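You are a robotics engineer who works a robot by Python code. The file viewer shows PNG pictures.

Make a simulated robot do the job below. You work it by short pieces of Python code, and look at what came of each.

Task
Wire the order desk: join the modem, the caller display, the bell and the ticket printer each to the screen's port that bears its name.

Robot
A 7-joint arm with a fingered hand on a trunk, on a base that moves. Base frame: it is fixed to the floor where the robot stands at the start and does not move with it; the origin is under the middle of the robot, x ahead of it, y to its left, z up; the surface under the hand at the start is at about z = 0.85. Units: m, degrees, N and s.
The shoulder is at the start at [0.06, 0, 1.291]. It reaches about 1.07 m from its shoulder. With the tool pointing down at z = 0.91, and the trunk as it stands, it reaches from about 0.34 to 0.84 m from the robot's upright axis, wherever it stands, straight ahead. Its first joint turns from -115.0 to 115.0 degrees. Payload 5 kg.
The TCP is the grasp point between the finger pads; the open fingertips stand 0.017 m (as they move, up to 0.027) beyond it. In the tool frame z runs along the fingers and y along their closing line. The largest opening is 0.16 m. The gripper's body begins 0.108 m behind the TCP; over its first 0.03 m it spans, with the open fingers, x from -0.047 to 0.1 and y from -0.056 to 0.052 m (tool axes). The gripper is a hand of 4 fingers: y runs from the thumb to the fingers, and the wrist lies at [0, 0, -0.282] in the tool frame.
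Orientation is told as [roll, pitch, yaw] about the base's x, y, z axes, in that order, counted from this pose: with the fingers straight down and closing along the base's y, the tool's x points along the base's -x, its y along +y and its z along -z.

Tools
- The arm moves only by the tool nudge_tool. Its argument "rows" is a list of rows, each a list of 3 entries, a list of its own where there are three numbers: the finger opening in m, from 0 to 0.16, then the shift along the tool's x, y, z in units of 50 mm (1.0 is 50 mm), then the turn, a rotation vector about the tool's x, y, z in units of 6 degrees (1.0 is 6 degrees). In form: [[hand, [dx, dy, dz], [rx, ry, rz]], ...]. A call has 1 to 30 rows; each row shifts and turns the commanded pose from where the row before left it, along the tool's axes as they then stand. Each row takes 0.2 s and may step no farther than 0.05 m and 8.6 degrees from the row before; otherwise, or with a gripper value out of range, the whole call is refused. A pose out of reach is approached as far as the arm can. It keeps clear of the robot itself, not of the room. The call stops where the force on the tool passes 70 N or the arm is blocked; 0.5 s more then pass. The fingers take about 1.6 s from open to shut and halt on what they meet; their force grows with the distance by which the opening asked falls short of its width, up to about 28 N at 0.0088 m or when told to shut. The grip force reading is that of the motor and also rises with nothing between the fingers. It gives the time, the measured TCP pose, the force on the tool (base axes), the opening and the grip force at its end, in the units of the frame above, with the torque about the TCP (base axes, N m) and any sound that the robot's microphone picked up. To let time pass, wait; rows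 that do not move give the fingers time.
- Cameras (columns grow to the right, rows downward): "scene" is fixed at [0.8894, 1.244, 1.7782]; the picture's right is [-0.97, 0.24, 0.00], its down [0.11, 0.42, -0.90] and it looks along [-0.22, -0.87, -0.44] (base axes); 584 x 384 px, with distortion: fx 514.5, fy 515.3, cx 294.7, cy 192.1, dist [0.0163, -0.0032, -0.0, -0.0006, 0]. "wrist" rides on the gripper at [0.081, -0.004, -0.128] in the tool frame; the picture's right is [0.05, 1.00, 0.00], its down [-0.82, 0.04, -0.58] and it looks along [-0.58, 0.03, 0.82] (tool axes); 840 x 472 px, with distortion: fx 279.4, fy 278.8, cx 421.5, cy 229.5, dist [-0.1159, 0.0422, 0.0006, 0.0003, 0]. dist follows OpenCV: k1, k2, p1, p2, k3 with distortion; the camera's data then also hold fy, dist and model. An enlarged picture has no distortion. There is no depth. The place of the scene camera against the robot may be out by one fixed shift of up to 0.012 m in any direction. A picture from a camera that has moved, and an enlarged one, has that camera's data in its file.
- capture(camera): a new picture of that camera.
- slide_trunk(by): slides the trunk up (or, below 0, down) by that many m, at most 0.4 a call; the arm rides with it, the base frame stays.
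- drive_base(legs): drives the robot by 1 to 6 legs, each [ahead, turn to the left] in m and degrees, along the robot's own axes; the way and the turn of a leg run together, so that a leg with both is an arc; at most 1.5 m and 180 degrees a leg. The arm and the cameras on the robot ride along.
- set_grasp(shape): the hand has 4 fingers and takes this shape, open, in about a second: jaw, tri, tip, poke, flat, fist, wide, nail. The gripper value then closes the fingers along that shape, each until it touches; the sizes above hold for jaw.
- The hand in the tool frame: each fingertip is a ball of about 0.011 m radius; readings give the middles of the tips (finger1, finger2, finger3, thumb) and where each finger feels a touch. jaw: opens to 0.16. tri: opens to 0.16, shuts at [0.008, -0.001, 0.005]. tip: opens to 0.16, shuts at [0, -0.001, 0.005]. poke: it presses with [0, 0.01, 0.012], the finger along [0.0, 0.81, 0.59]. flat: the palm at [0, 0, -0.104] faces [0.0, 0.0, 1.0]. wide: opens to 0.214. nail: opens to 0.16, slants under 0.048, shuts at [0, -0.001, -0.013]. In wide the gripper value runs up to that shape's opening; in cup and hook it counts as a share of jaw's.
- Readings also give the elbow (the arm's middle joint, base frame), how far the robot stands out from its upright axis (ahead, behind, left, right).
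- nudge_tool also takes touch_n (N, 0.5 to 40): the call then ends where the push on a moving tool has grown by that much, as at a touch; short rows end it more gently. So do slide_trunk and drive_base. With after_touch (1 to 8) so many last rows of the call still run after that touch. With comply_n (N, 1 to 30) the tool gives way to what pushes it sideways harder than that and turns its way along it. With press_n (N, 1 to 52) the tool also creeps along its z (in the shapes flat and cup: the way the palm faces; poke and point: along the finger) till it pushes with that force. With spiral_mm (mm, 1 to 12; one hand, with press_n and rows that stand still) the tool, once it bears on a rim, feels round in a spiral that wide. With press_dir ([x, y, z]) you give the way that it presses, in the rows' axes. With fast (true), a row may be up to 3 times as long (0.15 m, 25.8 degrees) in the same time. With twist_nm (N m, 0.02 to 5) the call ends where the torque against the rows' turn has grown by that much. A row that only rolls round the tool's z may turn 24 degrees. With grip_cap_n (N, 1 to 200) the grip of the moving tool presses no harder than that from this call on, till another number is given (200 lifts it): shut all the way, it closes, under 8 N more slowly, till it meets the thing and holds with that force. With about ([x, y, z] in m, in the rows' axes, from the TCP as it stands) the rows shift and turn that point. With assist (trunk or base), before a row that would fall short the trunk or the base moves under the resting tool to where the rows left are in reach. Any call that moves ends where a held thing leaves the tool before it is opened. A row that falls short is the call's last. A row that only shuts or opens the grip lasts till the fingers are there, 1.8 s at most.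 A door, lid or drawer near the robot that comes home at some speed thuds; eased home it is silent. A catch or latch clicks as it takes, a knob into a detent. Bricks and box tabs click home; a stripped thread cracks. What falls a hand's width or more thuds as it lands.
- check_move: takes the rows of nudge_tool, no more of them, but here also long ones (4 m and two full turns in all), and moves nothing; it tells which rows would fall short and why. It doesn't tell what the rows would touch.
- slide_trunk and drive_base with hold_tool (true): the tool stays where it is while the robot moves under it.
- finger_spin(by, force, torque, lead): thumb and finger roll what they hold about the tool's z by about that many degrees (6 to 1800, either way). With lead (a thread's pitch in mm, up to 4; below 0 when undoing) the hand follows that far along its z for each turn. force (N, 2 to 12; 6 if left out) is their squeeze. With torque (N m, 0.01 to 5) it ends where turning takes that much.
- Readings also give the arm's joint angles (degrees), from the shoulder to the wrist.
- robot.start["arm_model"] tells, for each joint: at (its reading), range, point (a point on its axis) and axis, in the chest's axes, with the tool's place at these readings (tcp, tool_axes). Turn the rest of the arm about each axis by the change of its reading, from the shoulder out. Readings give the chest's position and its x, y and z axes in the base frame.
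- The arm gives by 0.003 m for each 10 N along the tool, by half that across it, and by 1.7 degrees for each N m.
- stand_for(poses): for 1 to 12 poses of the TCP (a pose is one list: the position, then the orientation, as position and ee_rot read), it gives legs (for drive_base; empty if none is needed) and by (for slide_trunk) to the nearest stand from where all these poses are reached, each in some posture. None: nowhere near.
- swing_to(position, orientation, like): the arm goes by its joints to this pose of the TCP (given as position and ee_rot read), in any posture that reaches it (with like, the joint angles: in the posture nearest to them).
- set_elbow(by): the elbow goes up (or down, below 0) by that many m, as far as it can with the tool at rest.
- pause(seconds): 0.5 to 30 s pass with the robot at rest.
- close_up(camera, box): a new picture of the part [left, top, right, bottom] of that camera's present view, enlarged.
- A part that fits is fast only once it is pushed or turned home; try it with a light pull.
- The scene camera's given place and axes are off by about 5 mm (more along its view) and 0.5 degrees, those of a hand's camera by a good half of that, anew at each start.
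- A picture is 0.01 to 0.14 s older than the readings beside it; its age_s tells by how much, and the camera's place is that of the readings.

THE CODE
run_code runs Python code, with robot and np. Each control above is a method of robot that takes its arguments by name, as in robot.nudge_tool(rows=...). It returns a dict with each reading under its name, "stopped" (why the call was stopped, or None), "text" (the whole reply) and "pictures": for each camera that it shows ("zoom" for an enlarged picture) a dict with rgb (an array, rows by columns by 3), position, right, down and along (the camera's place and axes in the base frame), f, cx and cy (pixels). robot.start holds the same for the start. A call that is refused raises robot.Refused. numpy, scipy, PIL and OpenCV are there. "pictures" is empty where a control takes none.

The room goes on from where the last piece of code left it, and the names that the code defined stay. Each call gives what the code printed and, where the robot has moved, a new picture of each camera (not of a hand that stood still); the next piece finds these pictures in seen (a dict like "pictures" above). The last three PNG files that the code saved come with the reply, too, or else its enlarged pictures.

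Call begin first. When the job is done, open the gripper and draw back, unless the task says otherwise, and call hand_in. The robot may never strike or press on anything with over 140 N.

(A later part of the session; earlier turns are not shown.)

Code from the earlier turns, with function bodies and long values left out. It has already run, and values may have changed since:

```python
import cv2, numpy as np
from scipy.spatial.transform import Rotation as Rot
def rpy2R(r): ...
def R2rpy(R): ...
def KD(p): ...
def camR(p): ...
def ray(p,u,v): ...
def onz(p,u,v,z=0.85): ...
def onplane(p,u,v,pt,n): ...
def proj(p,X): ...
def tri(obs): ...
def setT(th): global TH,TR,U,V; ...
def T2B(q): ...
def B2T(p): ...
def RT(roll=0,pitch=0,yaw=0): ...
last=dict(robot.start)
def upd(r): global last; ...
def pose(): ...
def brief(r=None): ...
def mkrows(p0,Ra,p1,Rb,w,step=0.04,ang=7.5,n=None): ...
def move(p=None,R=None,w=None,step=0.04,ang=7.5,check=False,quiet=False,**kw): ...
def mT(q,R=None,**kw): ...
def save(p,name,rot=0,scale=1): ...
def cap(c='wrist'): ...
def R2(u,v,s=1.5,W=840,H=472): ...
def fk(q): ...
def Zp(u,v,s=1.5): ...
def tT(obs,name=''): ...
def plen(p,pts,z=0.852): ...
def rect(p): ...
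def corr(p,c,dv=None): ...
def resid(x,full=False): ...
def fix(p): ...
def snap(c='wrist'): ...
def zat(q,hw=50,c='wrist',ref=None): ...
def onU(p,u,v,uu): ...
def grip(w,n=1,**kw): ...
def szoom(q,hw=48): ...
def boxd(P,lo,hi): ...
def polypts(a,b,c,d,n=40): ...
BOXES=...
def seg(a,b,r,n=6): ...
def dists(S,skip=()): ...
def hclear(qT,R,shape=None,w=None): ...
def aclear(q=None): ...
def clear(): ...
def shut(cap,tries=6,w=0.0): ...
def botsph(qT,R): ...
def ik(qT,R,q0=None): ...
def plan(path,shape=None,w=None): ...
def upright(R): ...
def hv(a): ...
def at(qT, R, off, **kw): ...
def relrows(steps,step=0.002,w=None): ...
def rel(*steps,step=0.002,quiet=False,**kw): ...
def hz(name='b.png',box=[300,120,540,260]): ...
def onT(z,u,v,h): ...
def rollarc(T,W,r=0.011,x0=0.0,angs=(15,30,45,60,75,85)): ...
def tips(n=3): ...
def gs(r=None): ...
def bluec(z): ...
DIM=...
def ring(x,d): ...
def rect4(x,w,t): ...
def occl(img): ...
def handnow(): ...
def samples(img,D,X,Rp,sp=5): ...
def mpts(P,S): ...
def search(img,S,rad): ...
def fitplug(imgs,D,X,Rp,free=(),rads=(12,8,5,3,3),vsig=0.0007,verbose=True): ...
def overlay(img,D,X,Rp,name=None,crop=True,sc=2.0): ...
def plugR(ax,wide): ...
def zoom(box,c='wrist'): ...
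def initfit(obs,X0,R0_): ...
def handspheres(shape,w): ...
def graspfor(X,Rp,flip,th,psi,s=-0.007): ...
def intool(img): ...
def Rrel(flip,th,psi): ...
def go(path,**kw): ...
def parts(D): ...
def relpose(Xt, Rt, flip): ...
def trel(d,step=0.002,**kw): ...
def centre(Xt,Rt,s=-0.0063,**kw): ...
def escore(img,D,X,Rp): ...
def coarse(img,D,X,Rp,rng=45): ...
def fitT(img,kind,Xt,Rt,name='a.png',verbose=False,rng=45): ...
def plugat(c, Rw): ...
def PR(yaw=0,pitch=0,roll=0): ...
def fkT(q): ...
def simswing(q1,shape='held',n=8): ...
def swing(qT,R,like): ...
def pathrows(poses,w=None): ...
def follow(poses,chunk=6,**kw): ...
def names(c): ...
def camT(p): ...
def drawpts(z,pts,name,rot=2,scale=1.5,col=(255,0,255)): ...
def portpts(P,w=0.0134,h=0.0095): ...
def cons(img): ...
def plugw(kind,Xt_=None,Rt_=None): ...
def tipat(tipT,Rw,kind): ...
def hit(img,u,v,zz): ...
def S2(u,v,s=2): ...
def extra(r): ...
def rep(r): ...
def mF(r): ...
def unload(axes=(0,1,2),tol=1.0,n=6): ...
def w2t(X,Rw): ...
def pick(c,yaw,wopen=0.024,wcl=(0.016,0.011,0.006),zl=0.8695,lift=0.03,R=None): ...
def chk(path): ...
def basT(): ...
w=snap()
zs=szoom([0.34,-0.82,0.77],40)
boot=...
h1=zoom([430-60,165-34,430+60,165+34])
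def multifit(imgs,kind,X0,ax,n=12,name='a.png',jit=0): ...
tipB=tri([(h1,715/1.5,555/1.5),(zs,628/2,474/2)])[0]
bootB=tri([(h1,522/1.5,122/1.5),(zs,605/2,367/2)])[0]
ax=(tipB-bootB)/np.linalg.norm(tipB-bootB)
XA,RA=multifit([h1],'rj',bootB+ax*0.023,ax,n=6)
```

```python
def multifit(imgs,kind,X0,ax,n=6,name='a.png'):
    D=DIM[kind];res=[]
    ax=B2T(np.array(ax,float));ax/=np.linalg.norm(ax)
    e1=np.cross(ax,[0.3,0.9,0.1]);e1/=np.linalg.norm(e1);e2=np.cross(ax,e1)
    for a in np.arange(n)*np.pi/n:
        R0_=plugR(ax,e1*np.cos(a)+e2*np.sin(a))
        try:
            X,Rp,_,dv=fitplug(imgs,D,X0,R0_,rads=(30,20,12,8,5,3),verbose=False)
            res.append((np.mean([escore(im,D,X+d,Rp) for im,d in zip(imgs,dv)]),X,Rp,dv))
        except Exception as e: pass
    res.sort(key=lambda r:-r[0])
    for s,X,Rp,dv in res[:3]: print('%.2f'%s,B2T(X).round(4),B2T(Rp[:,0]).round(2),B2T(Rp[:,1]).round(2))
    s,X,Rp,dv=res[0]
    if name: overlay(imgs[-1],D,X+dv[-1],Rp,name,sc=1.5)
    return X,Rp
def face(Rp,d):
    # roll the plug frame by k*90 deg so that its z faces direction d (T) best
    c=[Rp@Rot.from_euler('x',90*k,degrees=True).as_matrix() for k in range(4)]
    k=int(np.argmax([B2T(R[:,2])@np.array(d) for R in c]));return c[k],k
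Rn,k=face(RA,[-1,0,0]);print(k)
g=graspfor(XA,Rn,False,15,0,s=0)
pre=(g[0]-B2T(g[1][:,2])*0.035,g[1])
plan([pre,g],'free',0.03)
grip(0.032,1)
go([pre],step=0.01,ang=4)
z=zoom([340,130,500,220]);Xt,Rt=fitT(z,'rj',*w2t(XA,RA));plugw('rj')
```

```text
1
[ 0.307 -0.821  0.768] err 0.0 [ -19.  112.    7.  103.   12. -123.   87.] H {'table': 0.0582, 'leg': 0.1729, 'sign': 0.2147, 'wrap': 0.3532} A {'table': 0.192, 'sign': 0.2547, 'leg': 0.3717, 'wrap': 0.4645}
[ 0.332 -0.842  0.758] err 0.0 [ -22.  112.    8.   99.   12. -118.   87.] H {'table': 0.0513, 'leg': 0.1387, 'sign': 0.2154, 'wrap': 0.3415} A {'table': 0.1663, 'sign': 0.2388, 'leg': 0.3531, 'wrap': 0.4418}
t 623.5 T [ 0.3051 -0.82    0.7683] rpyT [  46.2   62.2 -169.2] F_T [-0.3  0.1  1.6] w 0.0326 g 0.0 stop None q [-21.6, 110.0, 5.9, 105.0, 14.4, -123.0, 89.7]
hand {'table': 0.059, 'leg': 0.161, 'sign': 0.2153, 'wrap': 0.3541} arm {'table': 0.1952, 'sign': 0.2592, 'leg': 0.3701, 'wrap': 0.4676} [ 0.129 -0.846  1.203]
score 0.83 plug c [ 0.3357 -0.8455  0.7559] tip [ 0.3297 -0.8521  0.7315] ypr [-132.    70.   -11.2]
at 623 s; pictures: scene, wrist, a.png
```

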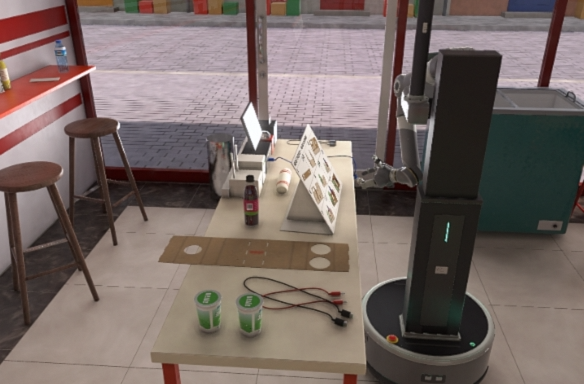

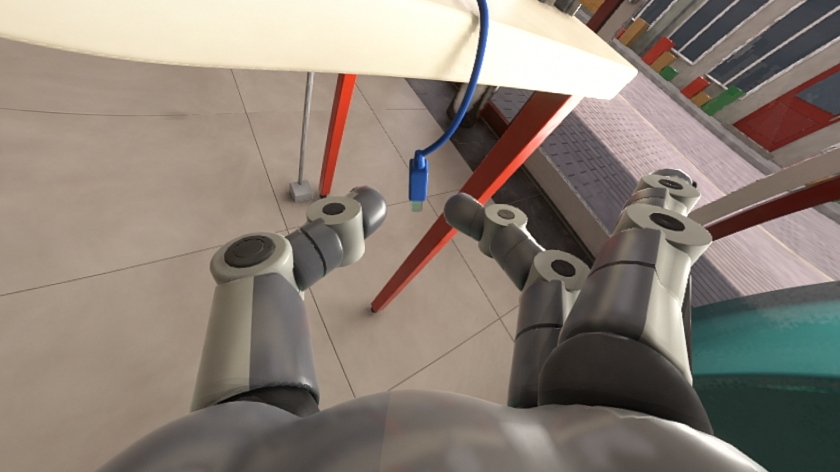

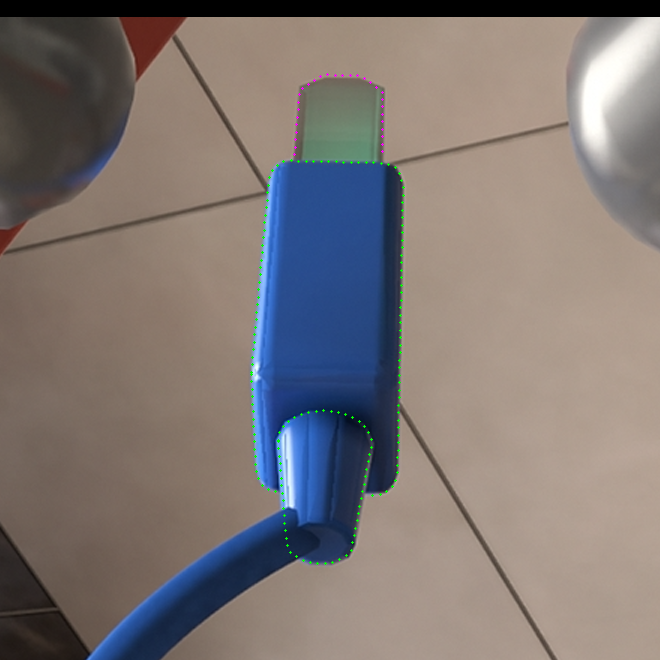

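```python
Xt=centre(Xt,Rt,s=0,step=0.005)
for w_ in(0.02,0.015,0.011,0.007): r=grip(w_,2)
brief(r)
r=rel([-0.01,0,-0.055],step=0.004,touch_n=3);print(mF(r))
r=rel([0.008,0,0],step=0.004,quiet=True)
for w_ in(0.011,0.015,0.02,0.03,0.045): r=grip(w_,2)
trel([0,0,-0.03],step=0.006)
r=upd(robot.pause(seconds=3))
w=snap();save(w,'b.png',0,1.5)
zs=szoom([0.34,-0.82,0.74],40);save(zs,'c.png',scale=2)
h1=zoom([340,130,500,220]);save(h1,'a.png',0,1.5)
```

```text
t 625.4 T [ 0.3332 -0.8422  0.7552] rpyT [  46.1   62.3 -169.3] F_T [-0.   0.4 -0.2] w 0.0326 g 0.1 stop None q [-24.7, 109.5, 6.9, 100.3, 14.1, -117.0, 89.2]
t 629.7 T [ 0.333  -0.8421  0.7552] rpyT [  46.1   62.3 -169.3] F_T [0.6 0.4 0. ] w 0.012 g 16.7 stop None q [-24.7, 109.5, 6.9, 100.4, 14.1, -117.0, 89.2]
    touch: [-, [0.0001, 0.0061, 0.0048], -, [0.0001, -0.0057, 0.003]]
t 630.4 T [ 0.333  -0.8421  0.7552] rpyT [  46.1   62.3 -169.3] F_T [ 0.  -0.7  0.2] w 0.0116 g 14.6 stop None q [-24.7, 109.5, 6.9, 100.4, 14.1, -117.0, 89.2]
    touch: [-, [-0.0003, 0.0059, 0.0056], -, [0.0, -0.0061, 0.0039]]
    out of reach, approached as far as the arm can: row 1 (row 1: the arm would meet the robot's body; short by 0.004 m and 0.0 degrees)
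[ 0.0312 -0.7273  0.2   ]
t 638.1 T [ 0.3176 -0.824   0.767 ] rpyT [  46.    62.2 -169.4] F_T [-0.  -0.5  0.8] w 0.0441 g 0.1 stop None q [-22.8, 109.8, 6.9, 103.8, 14.5, -121.0, 89.0]
at 641 s; pictures: scene, wrist, b.png, c.png, a.png
```

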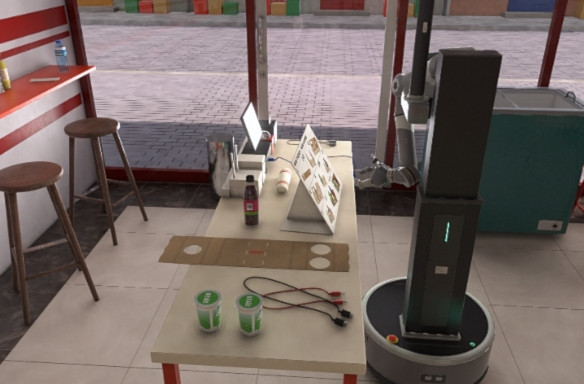

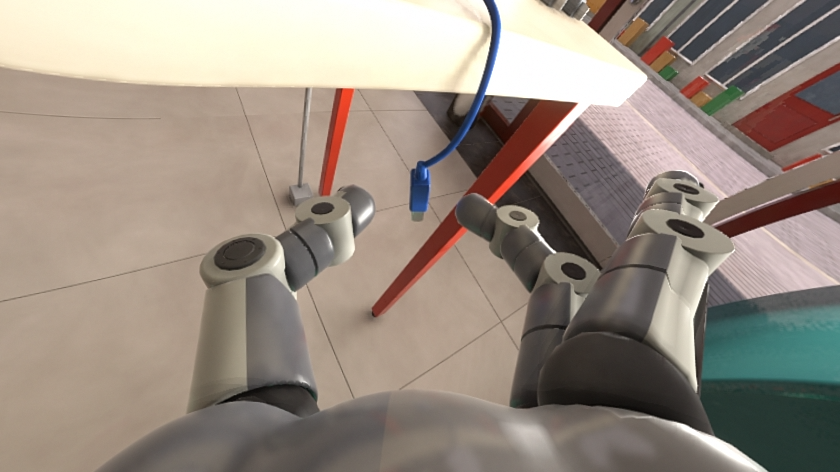

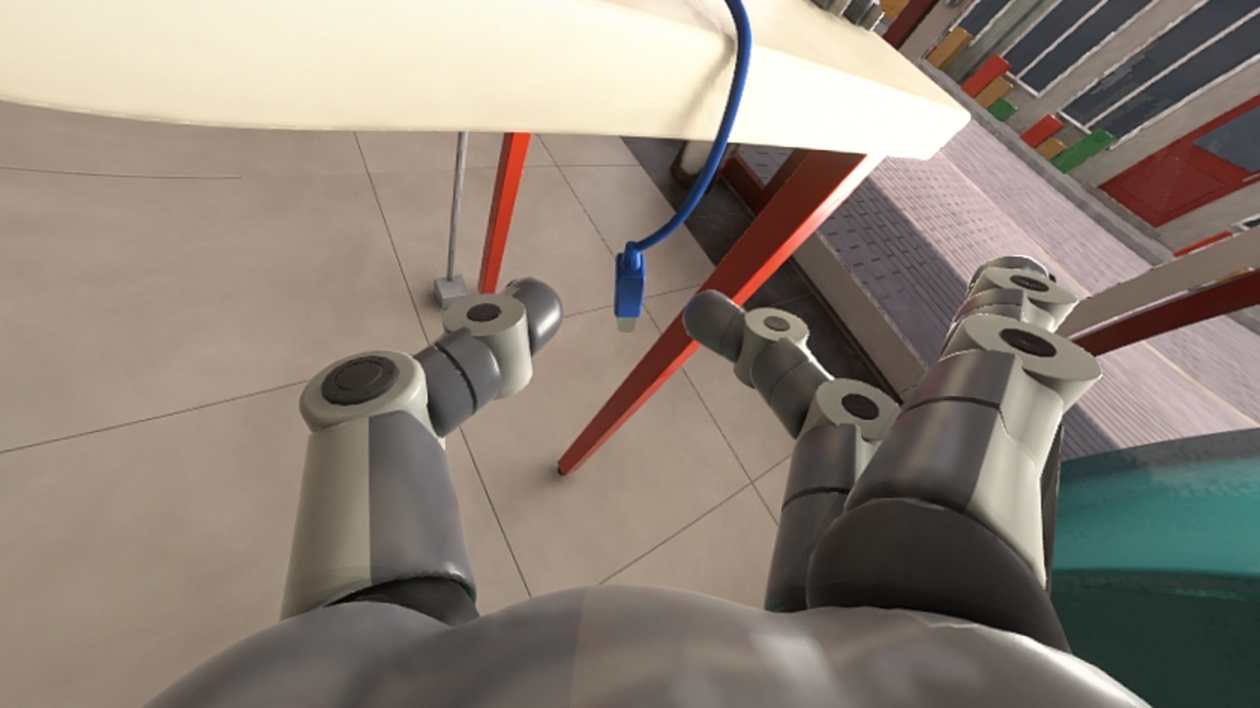

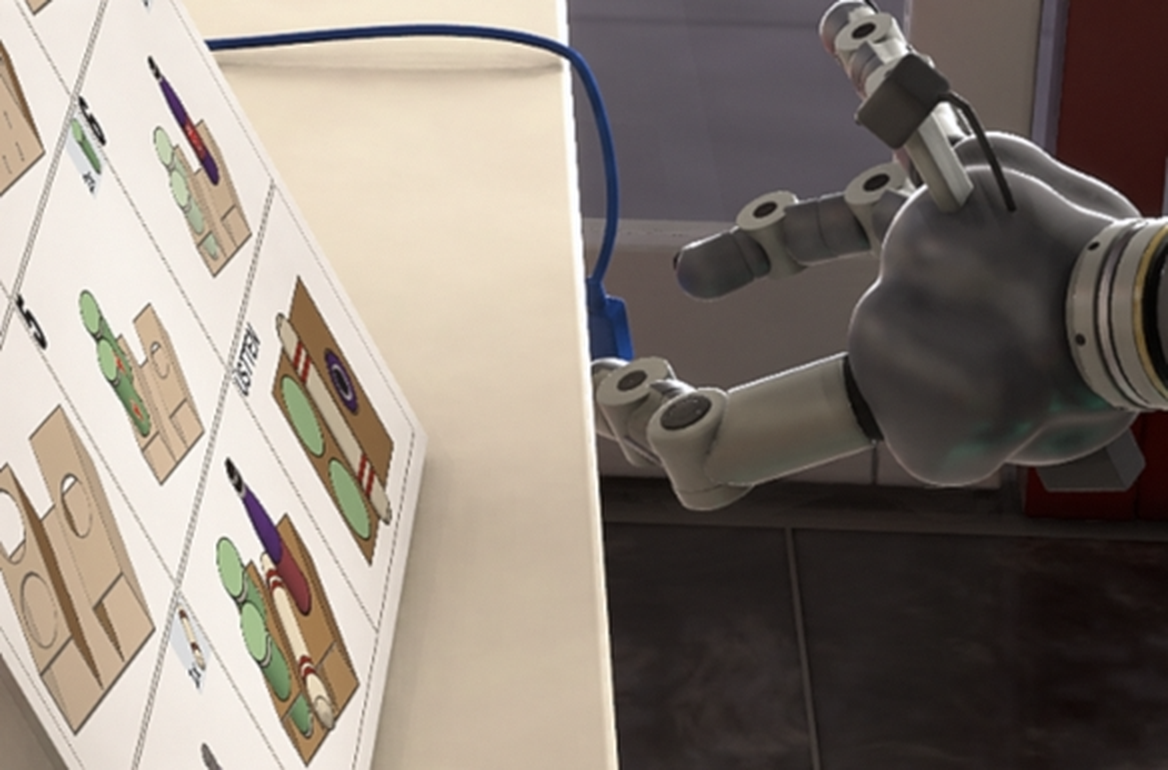

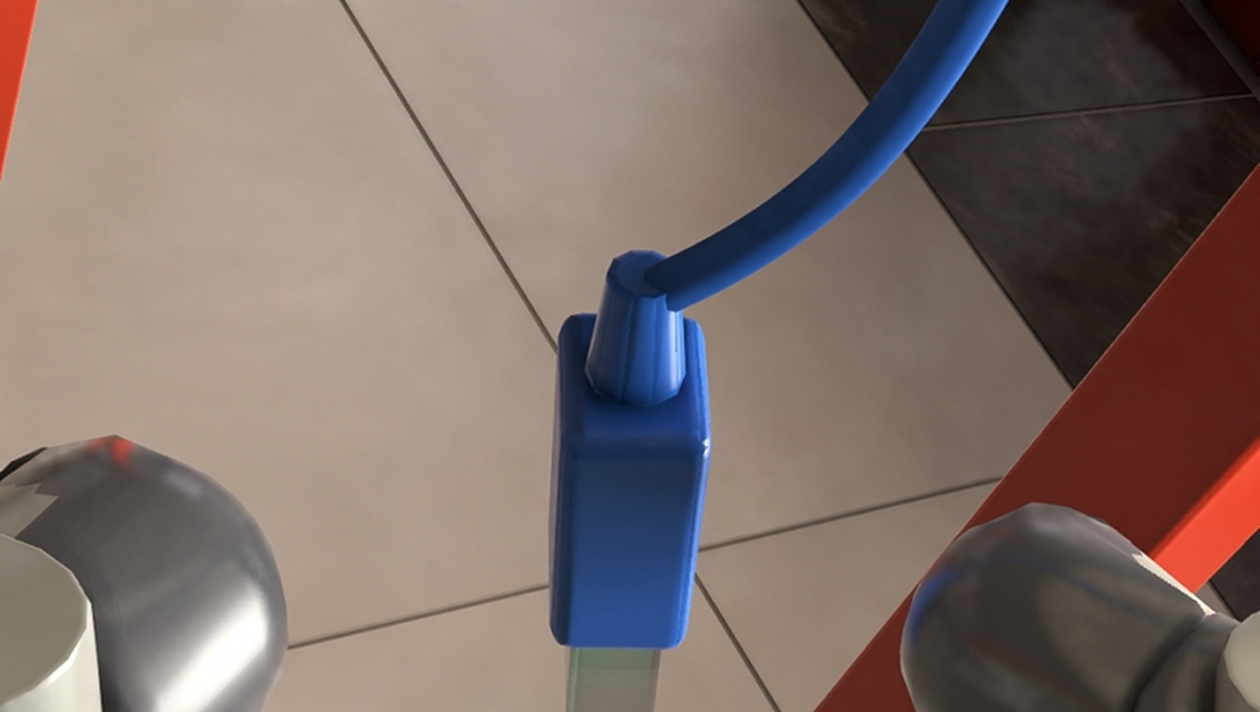

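```python
z=zoom([340,140,500,230]);Xt,Rt=fitT(z,'rj',*w2t(XA+[0,0,-0.002],RA));plugw('rj')
grip(0.03,1)
Xt=centre(Xt,Rt,s=0,step=0.005)
for w_ in(0.02,0.015,0.011,0.007): r=grip(w_,2)
brief(r)
r=upd(robot.slide_trunk(by=-0.055,touch_n=4));brief(r)
for w_ in(0.011,0.015,0.02,0.03,0.045): r=grip(w_,2)
trel([0,0,-0.03],step=0.006)
r=upd(robot.pause(seconds=3))
w=snap();save(w,'b.png',0,1.5)
h1=zoom([340,140,500,230]);save(h1,'a.png',0,1.5)
```

```text
score 0.71 plug c [ 0.3403 -0.846   0.7544] tip [ 0.3354 -0.8529  0.7299] ypr [-125.7   70.9   -2.8]
t 643.9 T [ 0.3368 -0.8428  0.7542] rpyT [  46.2   62.4 -169.3] F_T [-0.7 -0.2  0.5] w 0.0298 g 0.1 stop None q [-25.6, 109.7, 6.9, 99.6, 14.8, -116.7, 89.6]
t 647.9 T [ 0.3365 -0.8424  0.7544] rpyT [  46.1   62.3 -169.3] F_T [0.7 0.2 0. ] w 0.0099 g 11.6 stop None q [-25.6, 109.7, 6.9, 99.7, 14.8, -116.7, 89.6]
    touch: [-, [-0.0002, 0.0057, 0.0046], -, [-0.0003, -0.0054, 0.0038]]
t 652.0 T [ 0.3364 -0.8424  0.7005] rpyT [  46.1   62.3 -169.3] F_T [ 0.1 -0.1 -0.2] w 0.0095 g 7.5 stop None q [-25.6, 109.6, 6.9, 99.9, 14.9, -116.8, 89.6]
    touch: [-, [-0.0007, 0.0049, 0.0042], -, [-0.0003, -0.0072, 0.0039]]
t 657.6 T [ 0.3138 -0.8246  0.7099] rpyT [  46.    62.2 -169.4] F_T [-0.6  0.1  0.1] w 0.0436 g 0.1 stop None q [-22.3, 110.1, 6.4, 103.6, 14.2, -121.3, 89.2]
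at 661 s; pictures: scene, wrist, b.png, a.png
```

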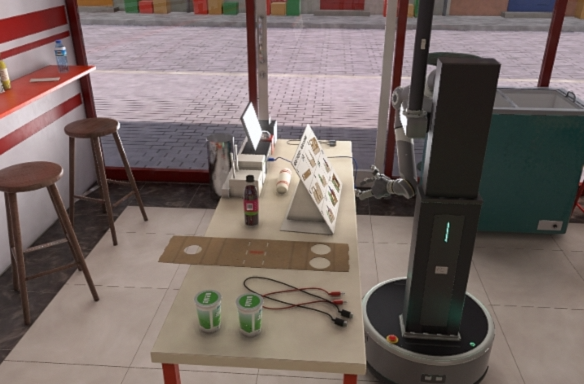

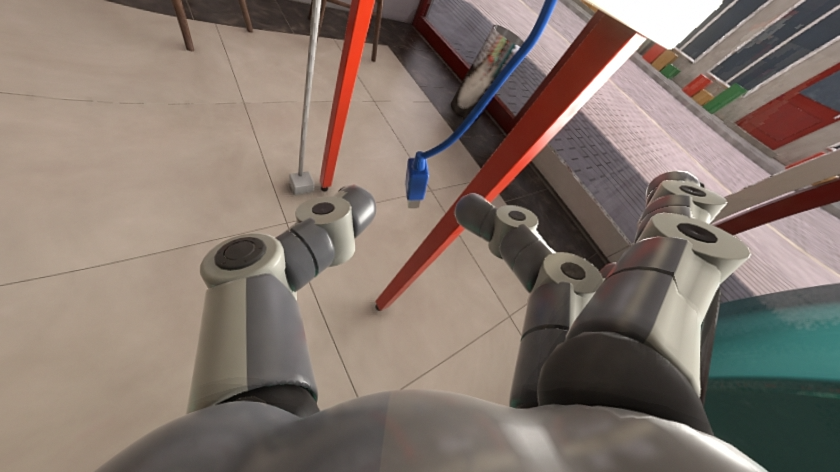

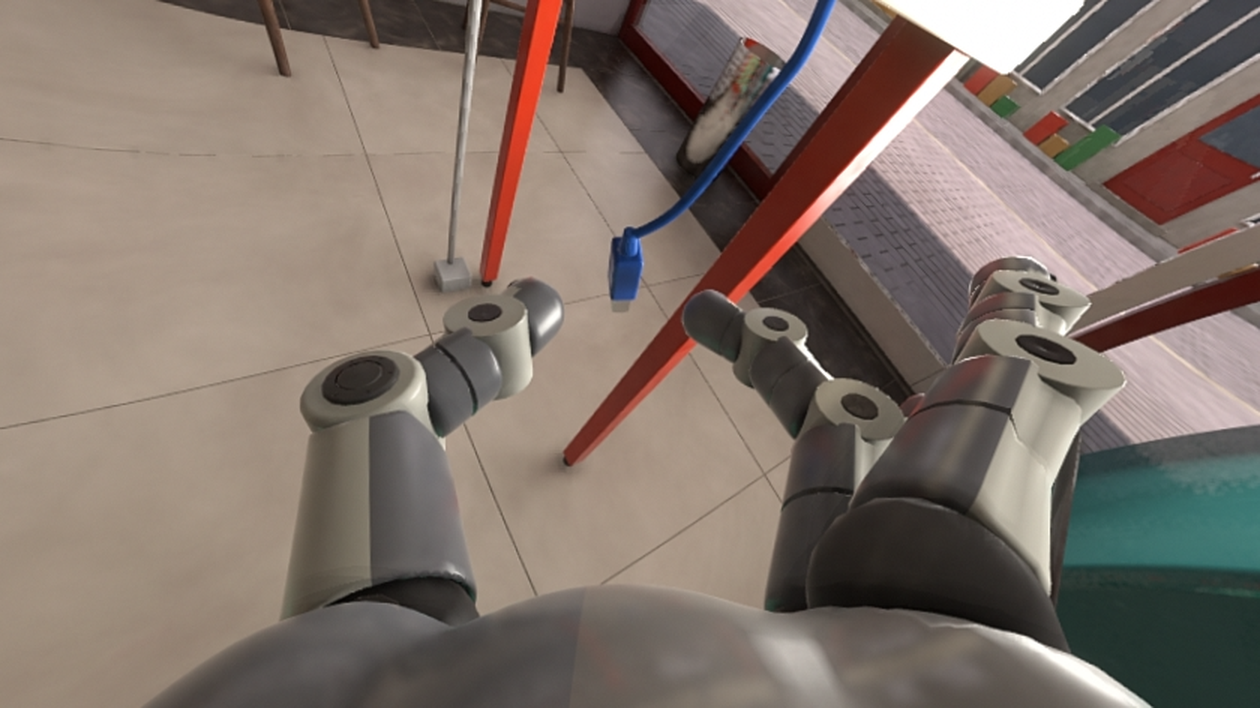

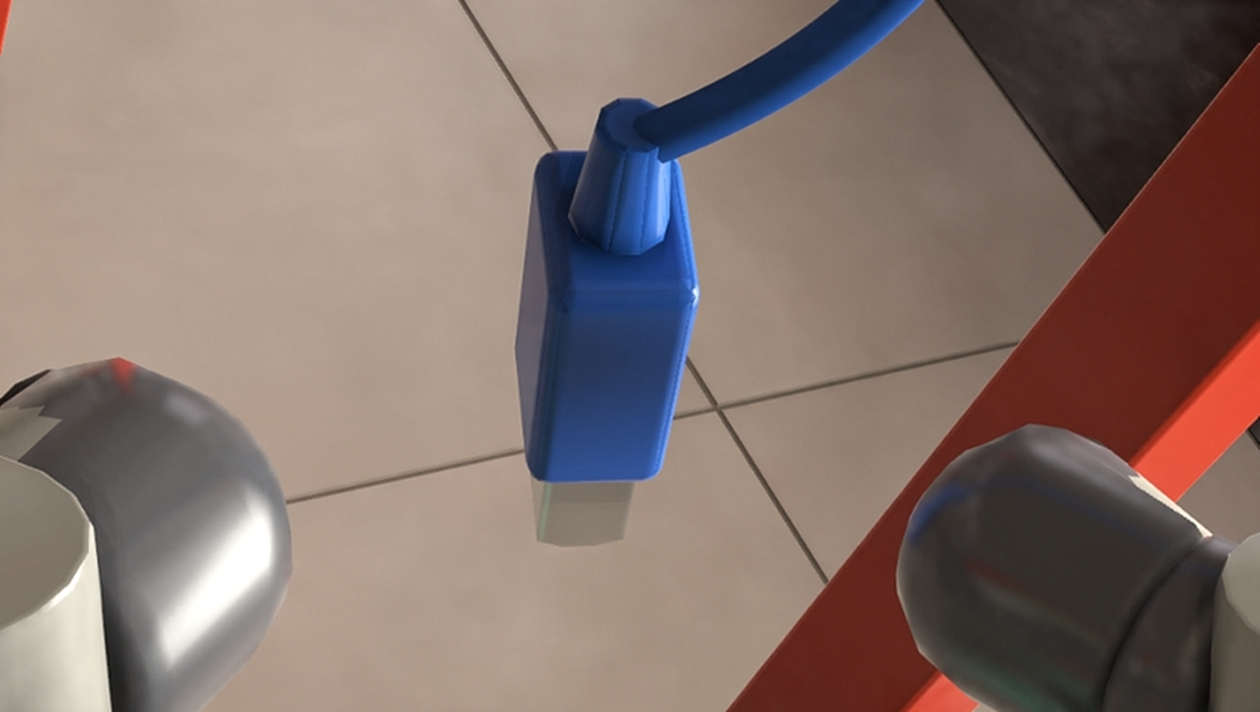

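```python
Xt,Rt=fitT(h1,'rj',*w2t(XA+T2B([0.008,0,-0.055]),RA));plugw('rj')
def t2w():
    p,R=pose();return p+R@Xt,R@Rt
XA,RA=t2w();print(B2T(RA[:,0]).round(2),B2T(RA[:,1]).round(2),B2T(RA[:,2]).round(2))
import copy
def withbase(dv=0,dz=0):
    class C:
        def __enter__(s):
            s.c=list(last['chest position']);last['chest position']=list(np.array(s.c)+T2B([0,dv,dz]))
        def __exit__(s,*a): last['chest position']=s.c
    return C()
for dv,dz in[(-0.2,0),(-0.2,-0.1),(-0.25,-0.15)]:
  with withbase(dv,dz):
    for th in(0,8,15):
        g=graspfor(XA,RA,False,th,0,s=-0.006)
        q,e=ik(*g,[-50,110,-40,60,-20,-120,140])
        print(dv,dz,th,g[0].round(3),R2rpy(TR.T@g[1]).round(0),'z',B2T(g[1][:,2]).round(2),list(hclear(*g,'tip',0.03).items())[:2],q.round(0),round(e,1),list(aclear(q)[0].items())[:2],aclear(q)[1])
```

```text
score 0.77 plug c [ 0.3439 -0.8474  0.6995] tip [ 0.3416 -0.8541  0.6746] ypr [-108.2   74.2    5.5]
[-0.09 -0.26 -0.96] [ 0.92 -0.4   0.03] [-0.39 -0.88  0.27]
-0.2 0 0 [ 0.342 -0.85   0.707] [   9.   74. -108.] z [ 0.45  0.85 -0.27] [('table', 0.0426), ('leg', 0.0606)] [ -61.  115.  -33.   70.  -29. -134.  135.] 0.0 [('table', 0.0642), ('leg', 0.0903)] [ 0.283 -0.904  1.124]
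-0.2 0 8 [ 0.342 -0.85   0.707] [   7.   66. -110.] z [ 0.43  0.81 -0.4 ] [('table', 0.0307), ('leg', 0.0612)] [ -69.  112.  -36.   79.  -27. -129.  130.] 0.0 [('table', 0.0645), ('leg', 0.0893)] [ 0.313 -0.873  1.145]
-0.2 0 15 [ 0.342 -0.85   0.708] [   6.   59. -111.] z [ 0.41  0.76 -0.51] [('table', 0.02), ('leg', 0.0623)] [ -75.  109.  -39.   87.  -25. -125.  126.] 0.0 [('table', 0.0655), ('leg', 0.0867)] [ 0.334 -0.84   1.159]
-0.2 -0.1 0 [ 0.342 -0.85   0.707] [   9.   74. -108.] z [ 0.45  0.85 -0.27] [('table', 0.0426), ('leg', 0.0606)] [ -65.  101.  -34.   89.  -31. -139.  133.] 0.0 [('table', 0.0511), ('leg', 0.0792)] [ 0.327 -0.903  1.112]
-0.2 -0.1 8 [ 0.342 -0.85   0.707] [   7.   66. -110.] z [ 0.43  0.81 -0.4 ] [('table', 0.0307), ('leg', 0.0612)] [ -72.   99.  -38.   97.  -29. -135.  129.] 0.0 [('table', 0.0555), ('leg', 0.0852)] [ 0.349 -0.866  1.128]
-0.2 -0.1 15 [ 0.342 -0.85   0.708] [   6.   59. -111.] z [ 0.41  0.76 -0.51] [('table', 0.02), ('leg', 0.0623)] [ -78.   97.  -41.  103.  -27. -131.  127.] 0.0 [('table', 0.0612), ('leg', 0.0867)] [ 0.364 -0.83   1.139]
-0.25 -0.15 0 [ 0.342 -0.85   0.707] [   9.   74. -108.] z [ 0.45  0.85 -0.27] [('table', 0.0426), ('leg', 0.0606)] [ -71.   94.  -32.  104.  -31. -140.  129.] 0.0 [('table', 0.0413), ('leg', 0.071)] [ 0.355 -0.917  1.109]
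-0.25 -0.15 8 [ 0.342 -0.85   0.707] [   7.   66. -110.] z [ 0.43  0.81 -0.4 ] [('table', 0.0307), ('leg', 0.0612)] [ -78.   92.  -37.  110.  -29. -136.  126.] 0.0 [('table', 0.0493), ('leg', 0.0803)] [ 0.371 -0.876  1.125]
-0.25 -0.15 15 [ 0.342 -0.85   0.708] [   6.   59. -111.] z [ 0.41  0.76 -0.51] [('table', 0.02), ('leg', 0.0623)] [ -84.   90.  -40.  115.  -27. -132.  125.] 0.0 [('table', 0.0577), ('leg', 0.0866)] [ 0.381 -0.837  1.136]
at 661 s; pictures: a.png
```

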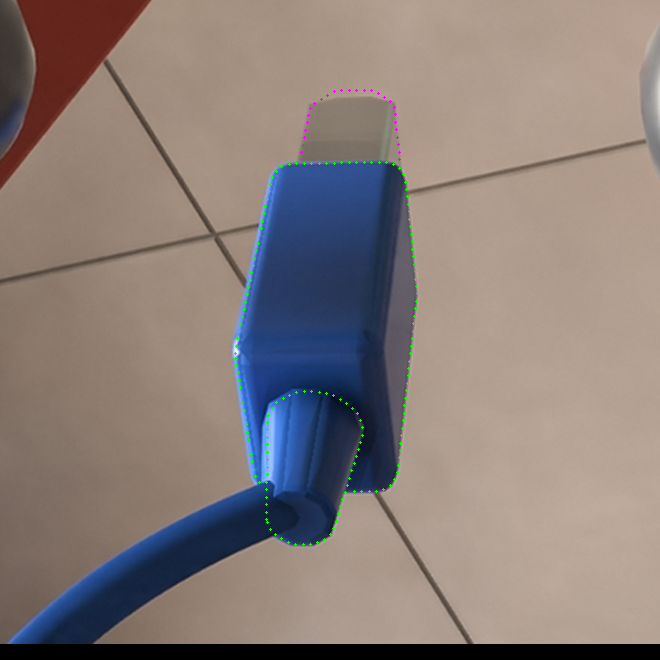

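```python
from scipy.spatial.transform import Slerp
def orbit(X,R0_,R1,off,n=6,off0=None):
    sl=Slerp([0,1],Rot.from_matrix([R0_,R1]));out=[]
    for s in np.linspace(0,1,n+1)[(1 if off0 is None else 0):]:
        R=sl(s).as_matrix();out.append((B2T(X-R[:,2]*off),R))
    return out
g=graspfor(XA,RA,False,8,0,s=-0.006)
path=orbit(XA,pose()[1],g[1],0.055,6)
plan(path,'free',0.04);chk(path[:3])
```

```text
[ 0.297 -0.828  0.72 ] err 0.0 [ -28.  104.   -6.  105.    1. -117.   97.] H {'table': 0.0847, 'leg': 0.1394, 'sign': 0.2582, 'wrap': 0.3918} A {'table': 0.2249, 'sign': 0.3284, 'leg': 0.3357, 'wrap': 0.51}
[ 0.294 -0.842  0.722] err 0.0 [ -33.  102.  -17.   99.  -12. -114.  106.] H {'table': 0.0596, 'leg': 0.1039, 'sign': 0.2877, 'wrap': 0.4036} A {'table': 0.2303, 'leg': 0.318, 'sign': 0.3834, 'wrap': 0.5134}
[ 0.295 -0.857  0.723] err 0.0 [ -36.  103.  -26.   89.  -24. -114.  116.] H {'table': 0.0366, 'leg': 0.0726, 'sign': 0.3163, 'printer': 0.4098} A {'table': 0.2235, 'leg': 0.2858, 'sign': 0.3791, 'wrap': 0.5111}
[ 0.3   -0.871  0.723] err 0.0 [ -37.  105.  -32.   74.  -35. -116.  126.] H {'table': 0.0308, 'leg': 0.0426, 'sign': 0.332, 'printer': 0.3762} A {'table': 0.2048, 'leg': 0.2392, 'sign': 0.3741, 'wrap': 0.505}
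[ 0.309 -0.883  0.723] err 0.0 [ -34.  110.  -36.   53.  -44. -121.  139.] H {'table': 0.0282, 'leg': 0.0383, 'printer': 0.3438, 'sign': 0.344} A {'table': 0.1639, 'leg': 0.1828, 'sign': 0.379, 'wrap': 0.5084}
[ 0.32  -0.892  0.722] err 7.6 [ -23.  123.  -38.   12.  -50. -130.  165.] H {'table': 0.0228, 'leg': 0.0367, 'printer': 0.3153, 'bell': 0.3158} A {'table': 0.0983, 'leg': 0.1206, 'sign': 0.3996, 'printer': 0.4839}
every row is in reach
fingertips at the last pose, as now bent (base frame): [[0.005, -1.021, 0.781], [0.014, -0.94, 0.727], [-0.021, -1.032, 0.728], [0.014, -0.873, 0.714]]
at 661 s; pictures: scene, wrist
```

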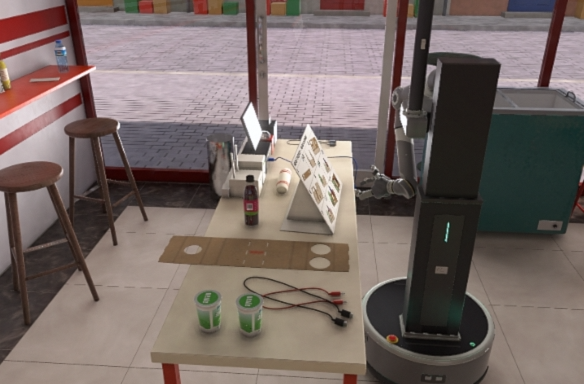

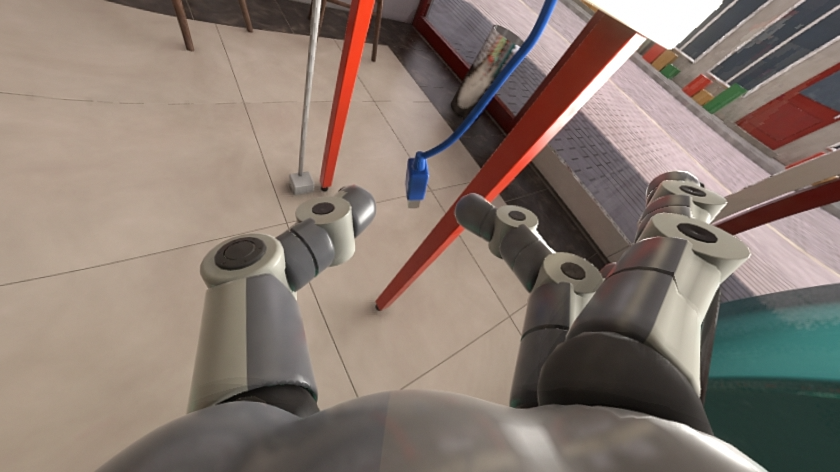

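```python
path=orbit(XA+[0,0,-0.005],pose()[1],g[1],0.042,6)
go(path[:3],step=0.012,ang=4,touch_n=4)
r=upd(robot.drive_base(legs=[[0.15,0]],hold_tool=True));brief(r);clear();print(basT())
plan(path[3:],'free',0.04);chk(path[3:])
w2=snap();save(w2,'a.png',0,1.5)
```

```text
t 662.8 T [ 0.309  -0.8315  0.7122] rpyT [  39.3   61.9 -159.4] F_T [-0.8 -0.4  0.5] w 0.0436 g 0.0 stop None q [-29.3, 105.0, -5.7, 102.7, 1.6, -115.3, 97.0]
hand {'table': 0.0653, 'leg': 0.1272, 'sign': 0.2548, 'wrap': 0.386} arm {'table': 0.2123, 'sign': 0.3217, 'leg': 0.3274, 'wrap': 0.4995} [ 0.172 -0.843  1.178]
t 664.1 T [ 0.3046 -0.8423  0.7093] rpyT [  32.7   61.3 -150.2] F_T [ 0.8  0.2 -0.2] w 0.0436 g 0.0 stop None q [-33.7, 103.2, -15.9, 97.2, -12.3, -111.4, 104.6]
hand {'table': 0.0575, 'leg': 0.0965, 'sign': 0.2864, 'wrap': 0.3994} arm {'table': 0.2188, 'leg': 0.3091, 'sign': 0.3744, 'wrap': 0.5053} [ 0.193 -0.836  1.191]
t 665.4 T [ 0.3056 -0.8564  0.7128] rpyT [  26.5   61.9 -139.6] F_T [ 1.1 -0.6 -0.4] w 0.0437 g 0.0 stop None q [-36.3, 103.8, -24.4, 86.8, -25.3, -111.5, 114.4]
hand {'table': 0.0394, 'leg': 0.0662, 'sign': 0.3148, 'bell': 0.3958} arm {'table': 0.2126, 'leg': 0.2759, 'sign': 0.3763, 'wrap': 0.5076} [ 0.202 -0.829  1.19 ]
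t 668.6 T [ 0.3076 -0.8548  0.7124] rpyT [  26.6   61.9 -139.7] F_T [ 0.1 -0.9  0.7] w 0.0437 g 0.3 stop None q [-42.2, 104.6, -16.7, 102.5, -17.8, -115.1, 101.1]
    cut short: leg 1
hand {'table': 0.0392, 'leg': 0.0661, 'sign': 0.3127, 'bell': 0.3942} arm {'table': 0.1982, 'leg': 0.25, 'sign': 0.4214, 'printer': 0.4899} [ 0.234 -0.93   1.182]
(array([ 0.   , -0.587]), -108.9)
[ 0.31  -0.865  0.713] err 0.0 [ -47.  104.  -25.   93.  -30. -115.  111.] H {'table': 0.0367, 'leg': 0.0426, 'sign': 0.3287, 'printer': 0.3683} A {'table': 0.1779, 'leg': 0.2164, 'sign': 0.4032, 'printer': 0.4756}
[ 0.317 -0.874  0.712] err 0.0 [ -49.  106.  -30.   80.  -40. -117.  120.] H {'table': 0.0346, 'leg': 0.0467, 'printer': 0.3384, 'sign': 0.3386} A {'table': 0.1436, 'leg': 0.1724, 'sign': 0.3902, 'printer': 0.4575}
[ 0.326 -0.881  0.711] err 0.0 [ -49.  109.  -34.   64.  -49. -121.  131.] H {'table': 0.0312, 'leg': 0.0439, 'bell': 0.313, 'printer': 0.3133} A {'table': 0.089, 'leg': 0.1101, 'sign': 0.3857, 'printer': 0.4367}
every row is in reach
fingertips at the last pose, as now bent (base frame): [[0.115, -1.025, 0.75], [0.057, -0.957, 0.71], [0.101, -1.045, 0.695], [0.008, -0.911, 0.707]]
at 669 s; pictures: scene, wrist, a.png
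```

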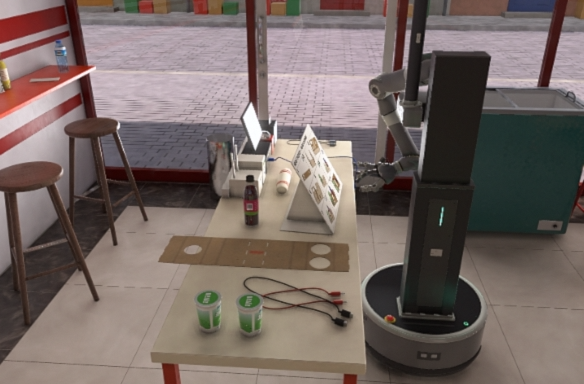

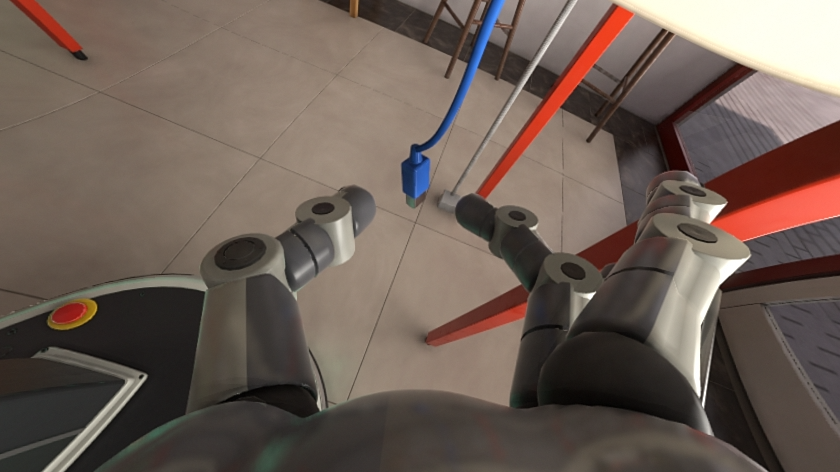

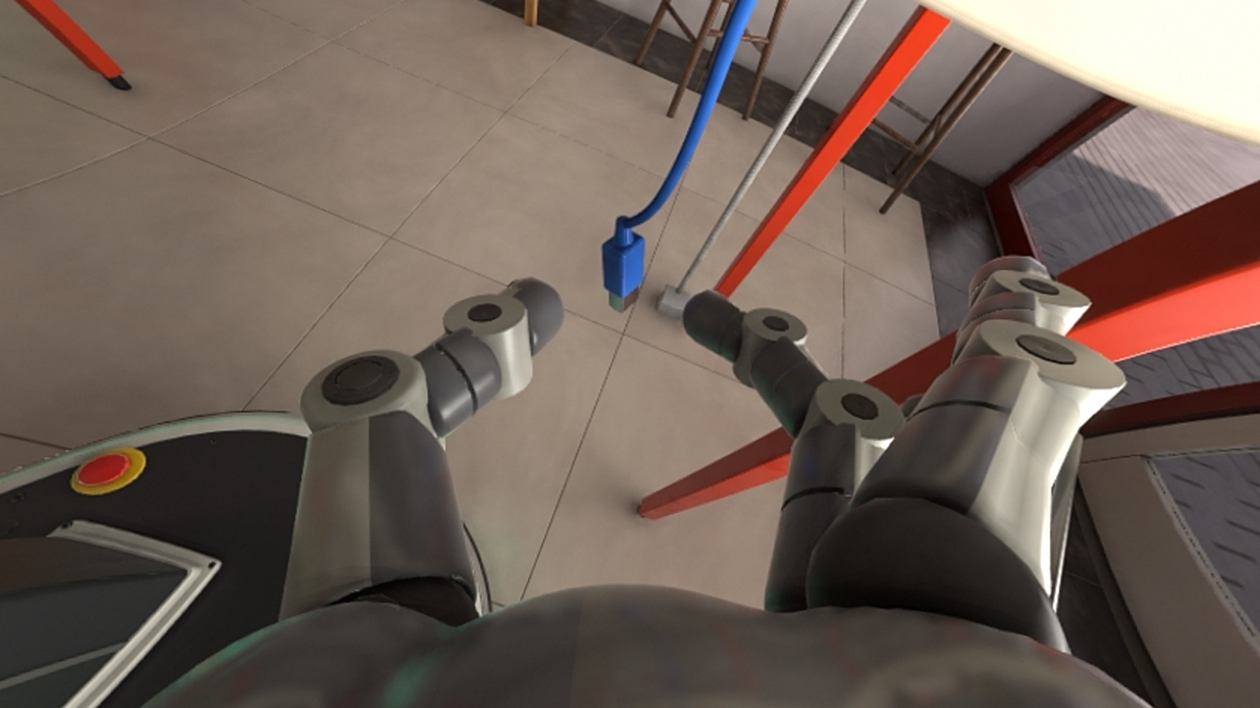

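```python
def planeof(img,a,b,s=1.5):
    o,d1=ray(img,a[0]/s,a[1]/s);_,d2=ray(img,b[0]/s,b[1]/s);n=np.cross(d1,d2);return B2T(o),B2T(n/np.linalg.norm(n))
def line2(pl,zz):
    o,n=pl;return n[:2],n@o-n[2]*zz
A_=[planeof(w,(895,20),(690,290)),planeof(w,(950,52),(720,320)),planeof(w,(968,60),(750,300))]
B_=[planeof(w2,(1060,275),(1260,180)),planeof(w2,(1085,332),(1260,262)),planeof(w2,(1110,360),(1260,325))]
for a in A_:
    print([np.linalg.solve(np.array([line2(a,0.76)[0],line2(b,0.76)[0]]),[line2(a,0.76)[1],line2(b,0.76)[1]]).round(3) for b in B_])
```

```text
[array([ 0.424, -1.057]), array([ 0.489, -1.18 ]), array([ 0.639, -1.463])]
[array([ 0.351, -0.983]), array([ 0.375, -1.044]), array([ 0.402, -1.112])]
[array([ 0.337, -0.97 ]), array([ 0.356, -1.021]), array([ 0.373, -1.07 ])]
at 669 s; pictures: none, as the robot has not moved
```

```python
go(path[3:],step=0.012,ang=4,touch_n=4)
z=zoom([340,130,500,220]);Xt,Rt=fitT(z,'rj',*w2t(XA,RA));plugw('rj');relpose(Xt,Rt,False)
```

```text
t 670.3 T [ 0.3087 -0.8636  0.7111] rpyT [  19.8   62.5 -130.1] F_T [0.5 0.5 0.6] w 0.0437 g 0.0 stop None q [-46.0, 104.2, -24.1, 93.5, -30.7, -113.7, 109.2]
hand {'table': 0.0381, 'leg': 0.0446, 'sign': 0.3278, 'printer': 0.37} arm {'table': 0.1798, 'leg': 0.2182, 'sign': 0.4068, 'printer': 0.478} [ 0.249 -0.918  1.186]
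t 672.4 T [ 0.3182 -0.8755  0.7121] rpyT [  13.6   64.9 -120.1] F_T [ 0.5 -0.6  0.1] w 0.0437 g 0.1 stop None q [-45.4, 105.0, -27.1, 79.4, -46.4, -112.7, 117.9]
hand {'table': 0.0348, 'leg': 0.0454, 'printer': 0.3376, 'sign': 0.3385} arm {'table': 0.1483, 'leg': 0.1741, 'sign': 0.4108, 'printer': 0.4683} [ 0.244 -0.921  1.183]
t 674.2 T [ 0.3242 -0.881   0.7118] rpyT [   7.    66.1 -110.1] F_T [0.3 0.1 0.6] w 0.0437 g 0.2 stop None q [-42.2, 105.3, -23.7, 64.6, -67.0, -110.1, 125.8]
hand {'table': 0.0308, 'leg': 0.0447, 'bell': 0.3141, 'printer': 0.3144} arm {'table': 0.0888, 'leg': 0.1098, 'sign': 0.4244, 'printer': 0.4569} [ 0.229 -0.932  1.178]
score 0.82 plug c [ 0.341  -0.8438  0.701 ] tip [ 0.3398 -0.8506  0.676 ] ypr [-100.6   74.6   13. ]
pinch in plug mm [ 0.9 -0.  37.3] theta 8.8 psi -2.0 roll -0.4
at 674 s; pictures: scene, wrist, a.png
```

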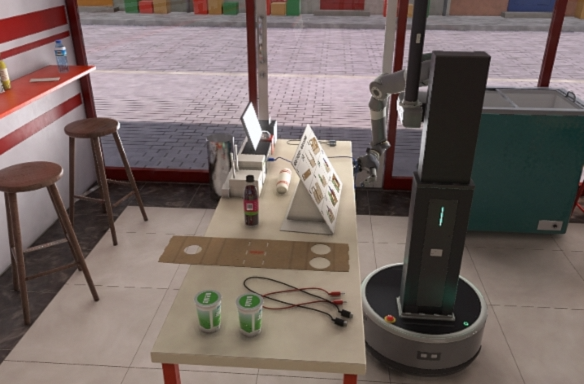

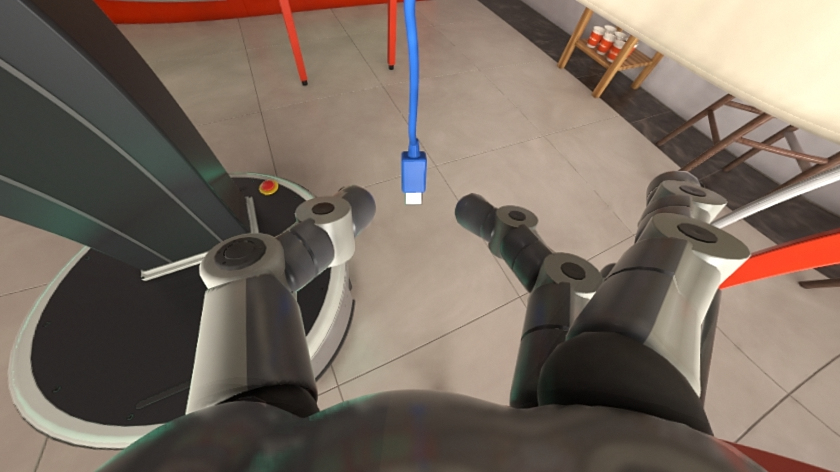

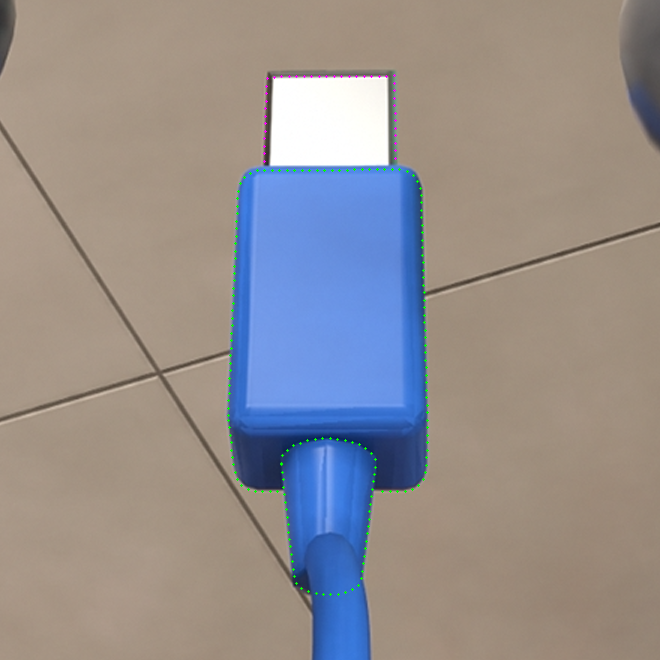

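```python
XA,RA=t2w()
g=graspfor(XA,RA,False,8,0,s=-0.0065)
mT(*g,w=0.028,step=0.006,ang=2,touch_n=3);clear()
HB2=[335,145,505,241]
z=zoom(HB2);Xt,Rt=fitT(z,'rj',*w2t(XA,RA));plugw('rj');relpose(Xt,Rt,False)
```

```text
t 676.2 T [ 0.3408 -0.8461  0.7088] rpyT [  11.8   66.9 -105.4] F_T [0.1 0.4 0.5] w 0.0281 g 0.1 stop None q [-43.5, 104.8, -19.6, 67.8, -69.4, -105.7, 120.5]
hand {'table': 0.0296, 'leg': 0.0642, 'bell': 0.2991, 'printer': 0.3036} arm {'table': 0.0743, 'leg': 0.0923, 'sign': 0.4153, 'printer': 0.4464} [ 0.238 -0.925  1.181]
score 0.89 plug c [ 0.3414 -0.8442  0.7017] tip [ 0.3397 -0.8517  0.6769] ypr [-103.2   72.8   10.4]
pinch in plug mm [-5.7  0.9 -1. ] theta 6.0 psi 0.2 roll -0.0
at 676 s; pictures: scene, wrist, a.png
```

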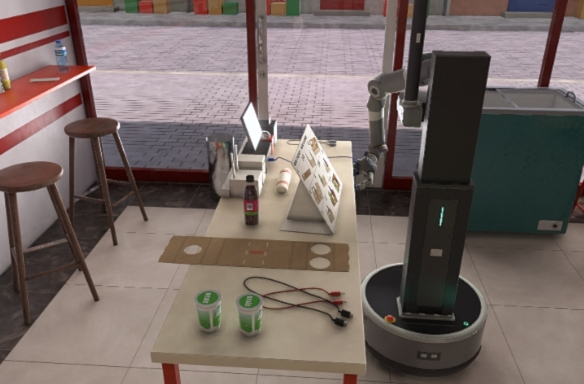

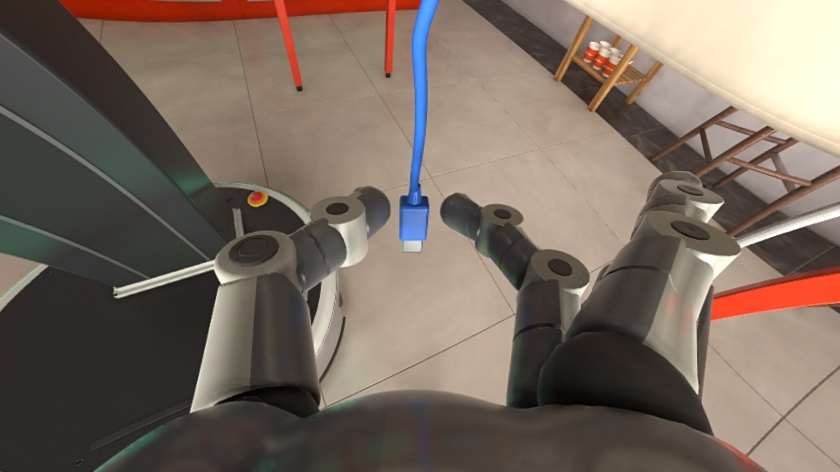

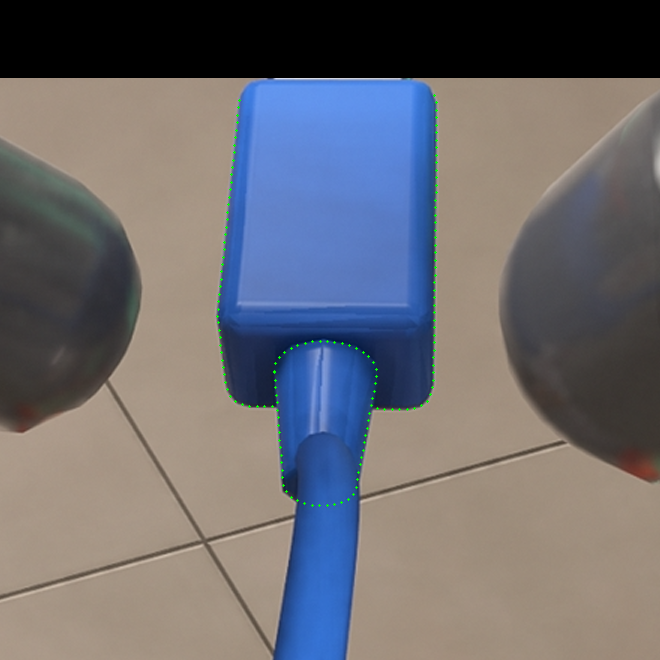

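```python
HB2=[330,170,510,272]
Xt=centre(Xt,Rt,s=-0.006)
for w_ in(0.021,0.017,0.013,0.009): r=grip(w_,2)
brief(r)
z=zoom(HB2);Xt,Rt=fitT(z,'rj',Xt,Rt);plugw('rj');relpose(Xt,Rt,False)
```

```text
t 676.8 T [ 0.3393 -0.8473  0.7096] rpyT [  11.9   66.9 -105.3] F_T [ 0.2 -0.9 -0.2] w 0.0281 g 0.1 stop None q [-43.4, 104.6, -19.7, 68.0, -69.5, -105.8, 120.5]
t 680.8 T [ 0.3394 -0.8473  0.7096] rpyT [  11.9   66.9 -105.3] F_T [-0.  -0.2 -0.1] w 0.0139 g 15.6 stop None q [-43.4, 104.6, -19.7, 68.0, -69.5, -105.8, 120.5]
    touch: [-, [-0.0002, 0.0066, 0.0055], -, [-0.0006, -0.0092, 0.0044]]
score 0.85 plug c [ 0.3411 -0.8429  0.7006] tip [ 0.3395 -0.8498  0.6756] ypr [-102.7   74.2   10.1]
pinch in plug mm [-6.8  0.9  2. ] theta 7.3 psi 0.4 roll 0.8
at 681 s; pictures: scene, wrist, a.png
```

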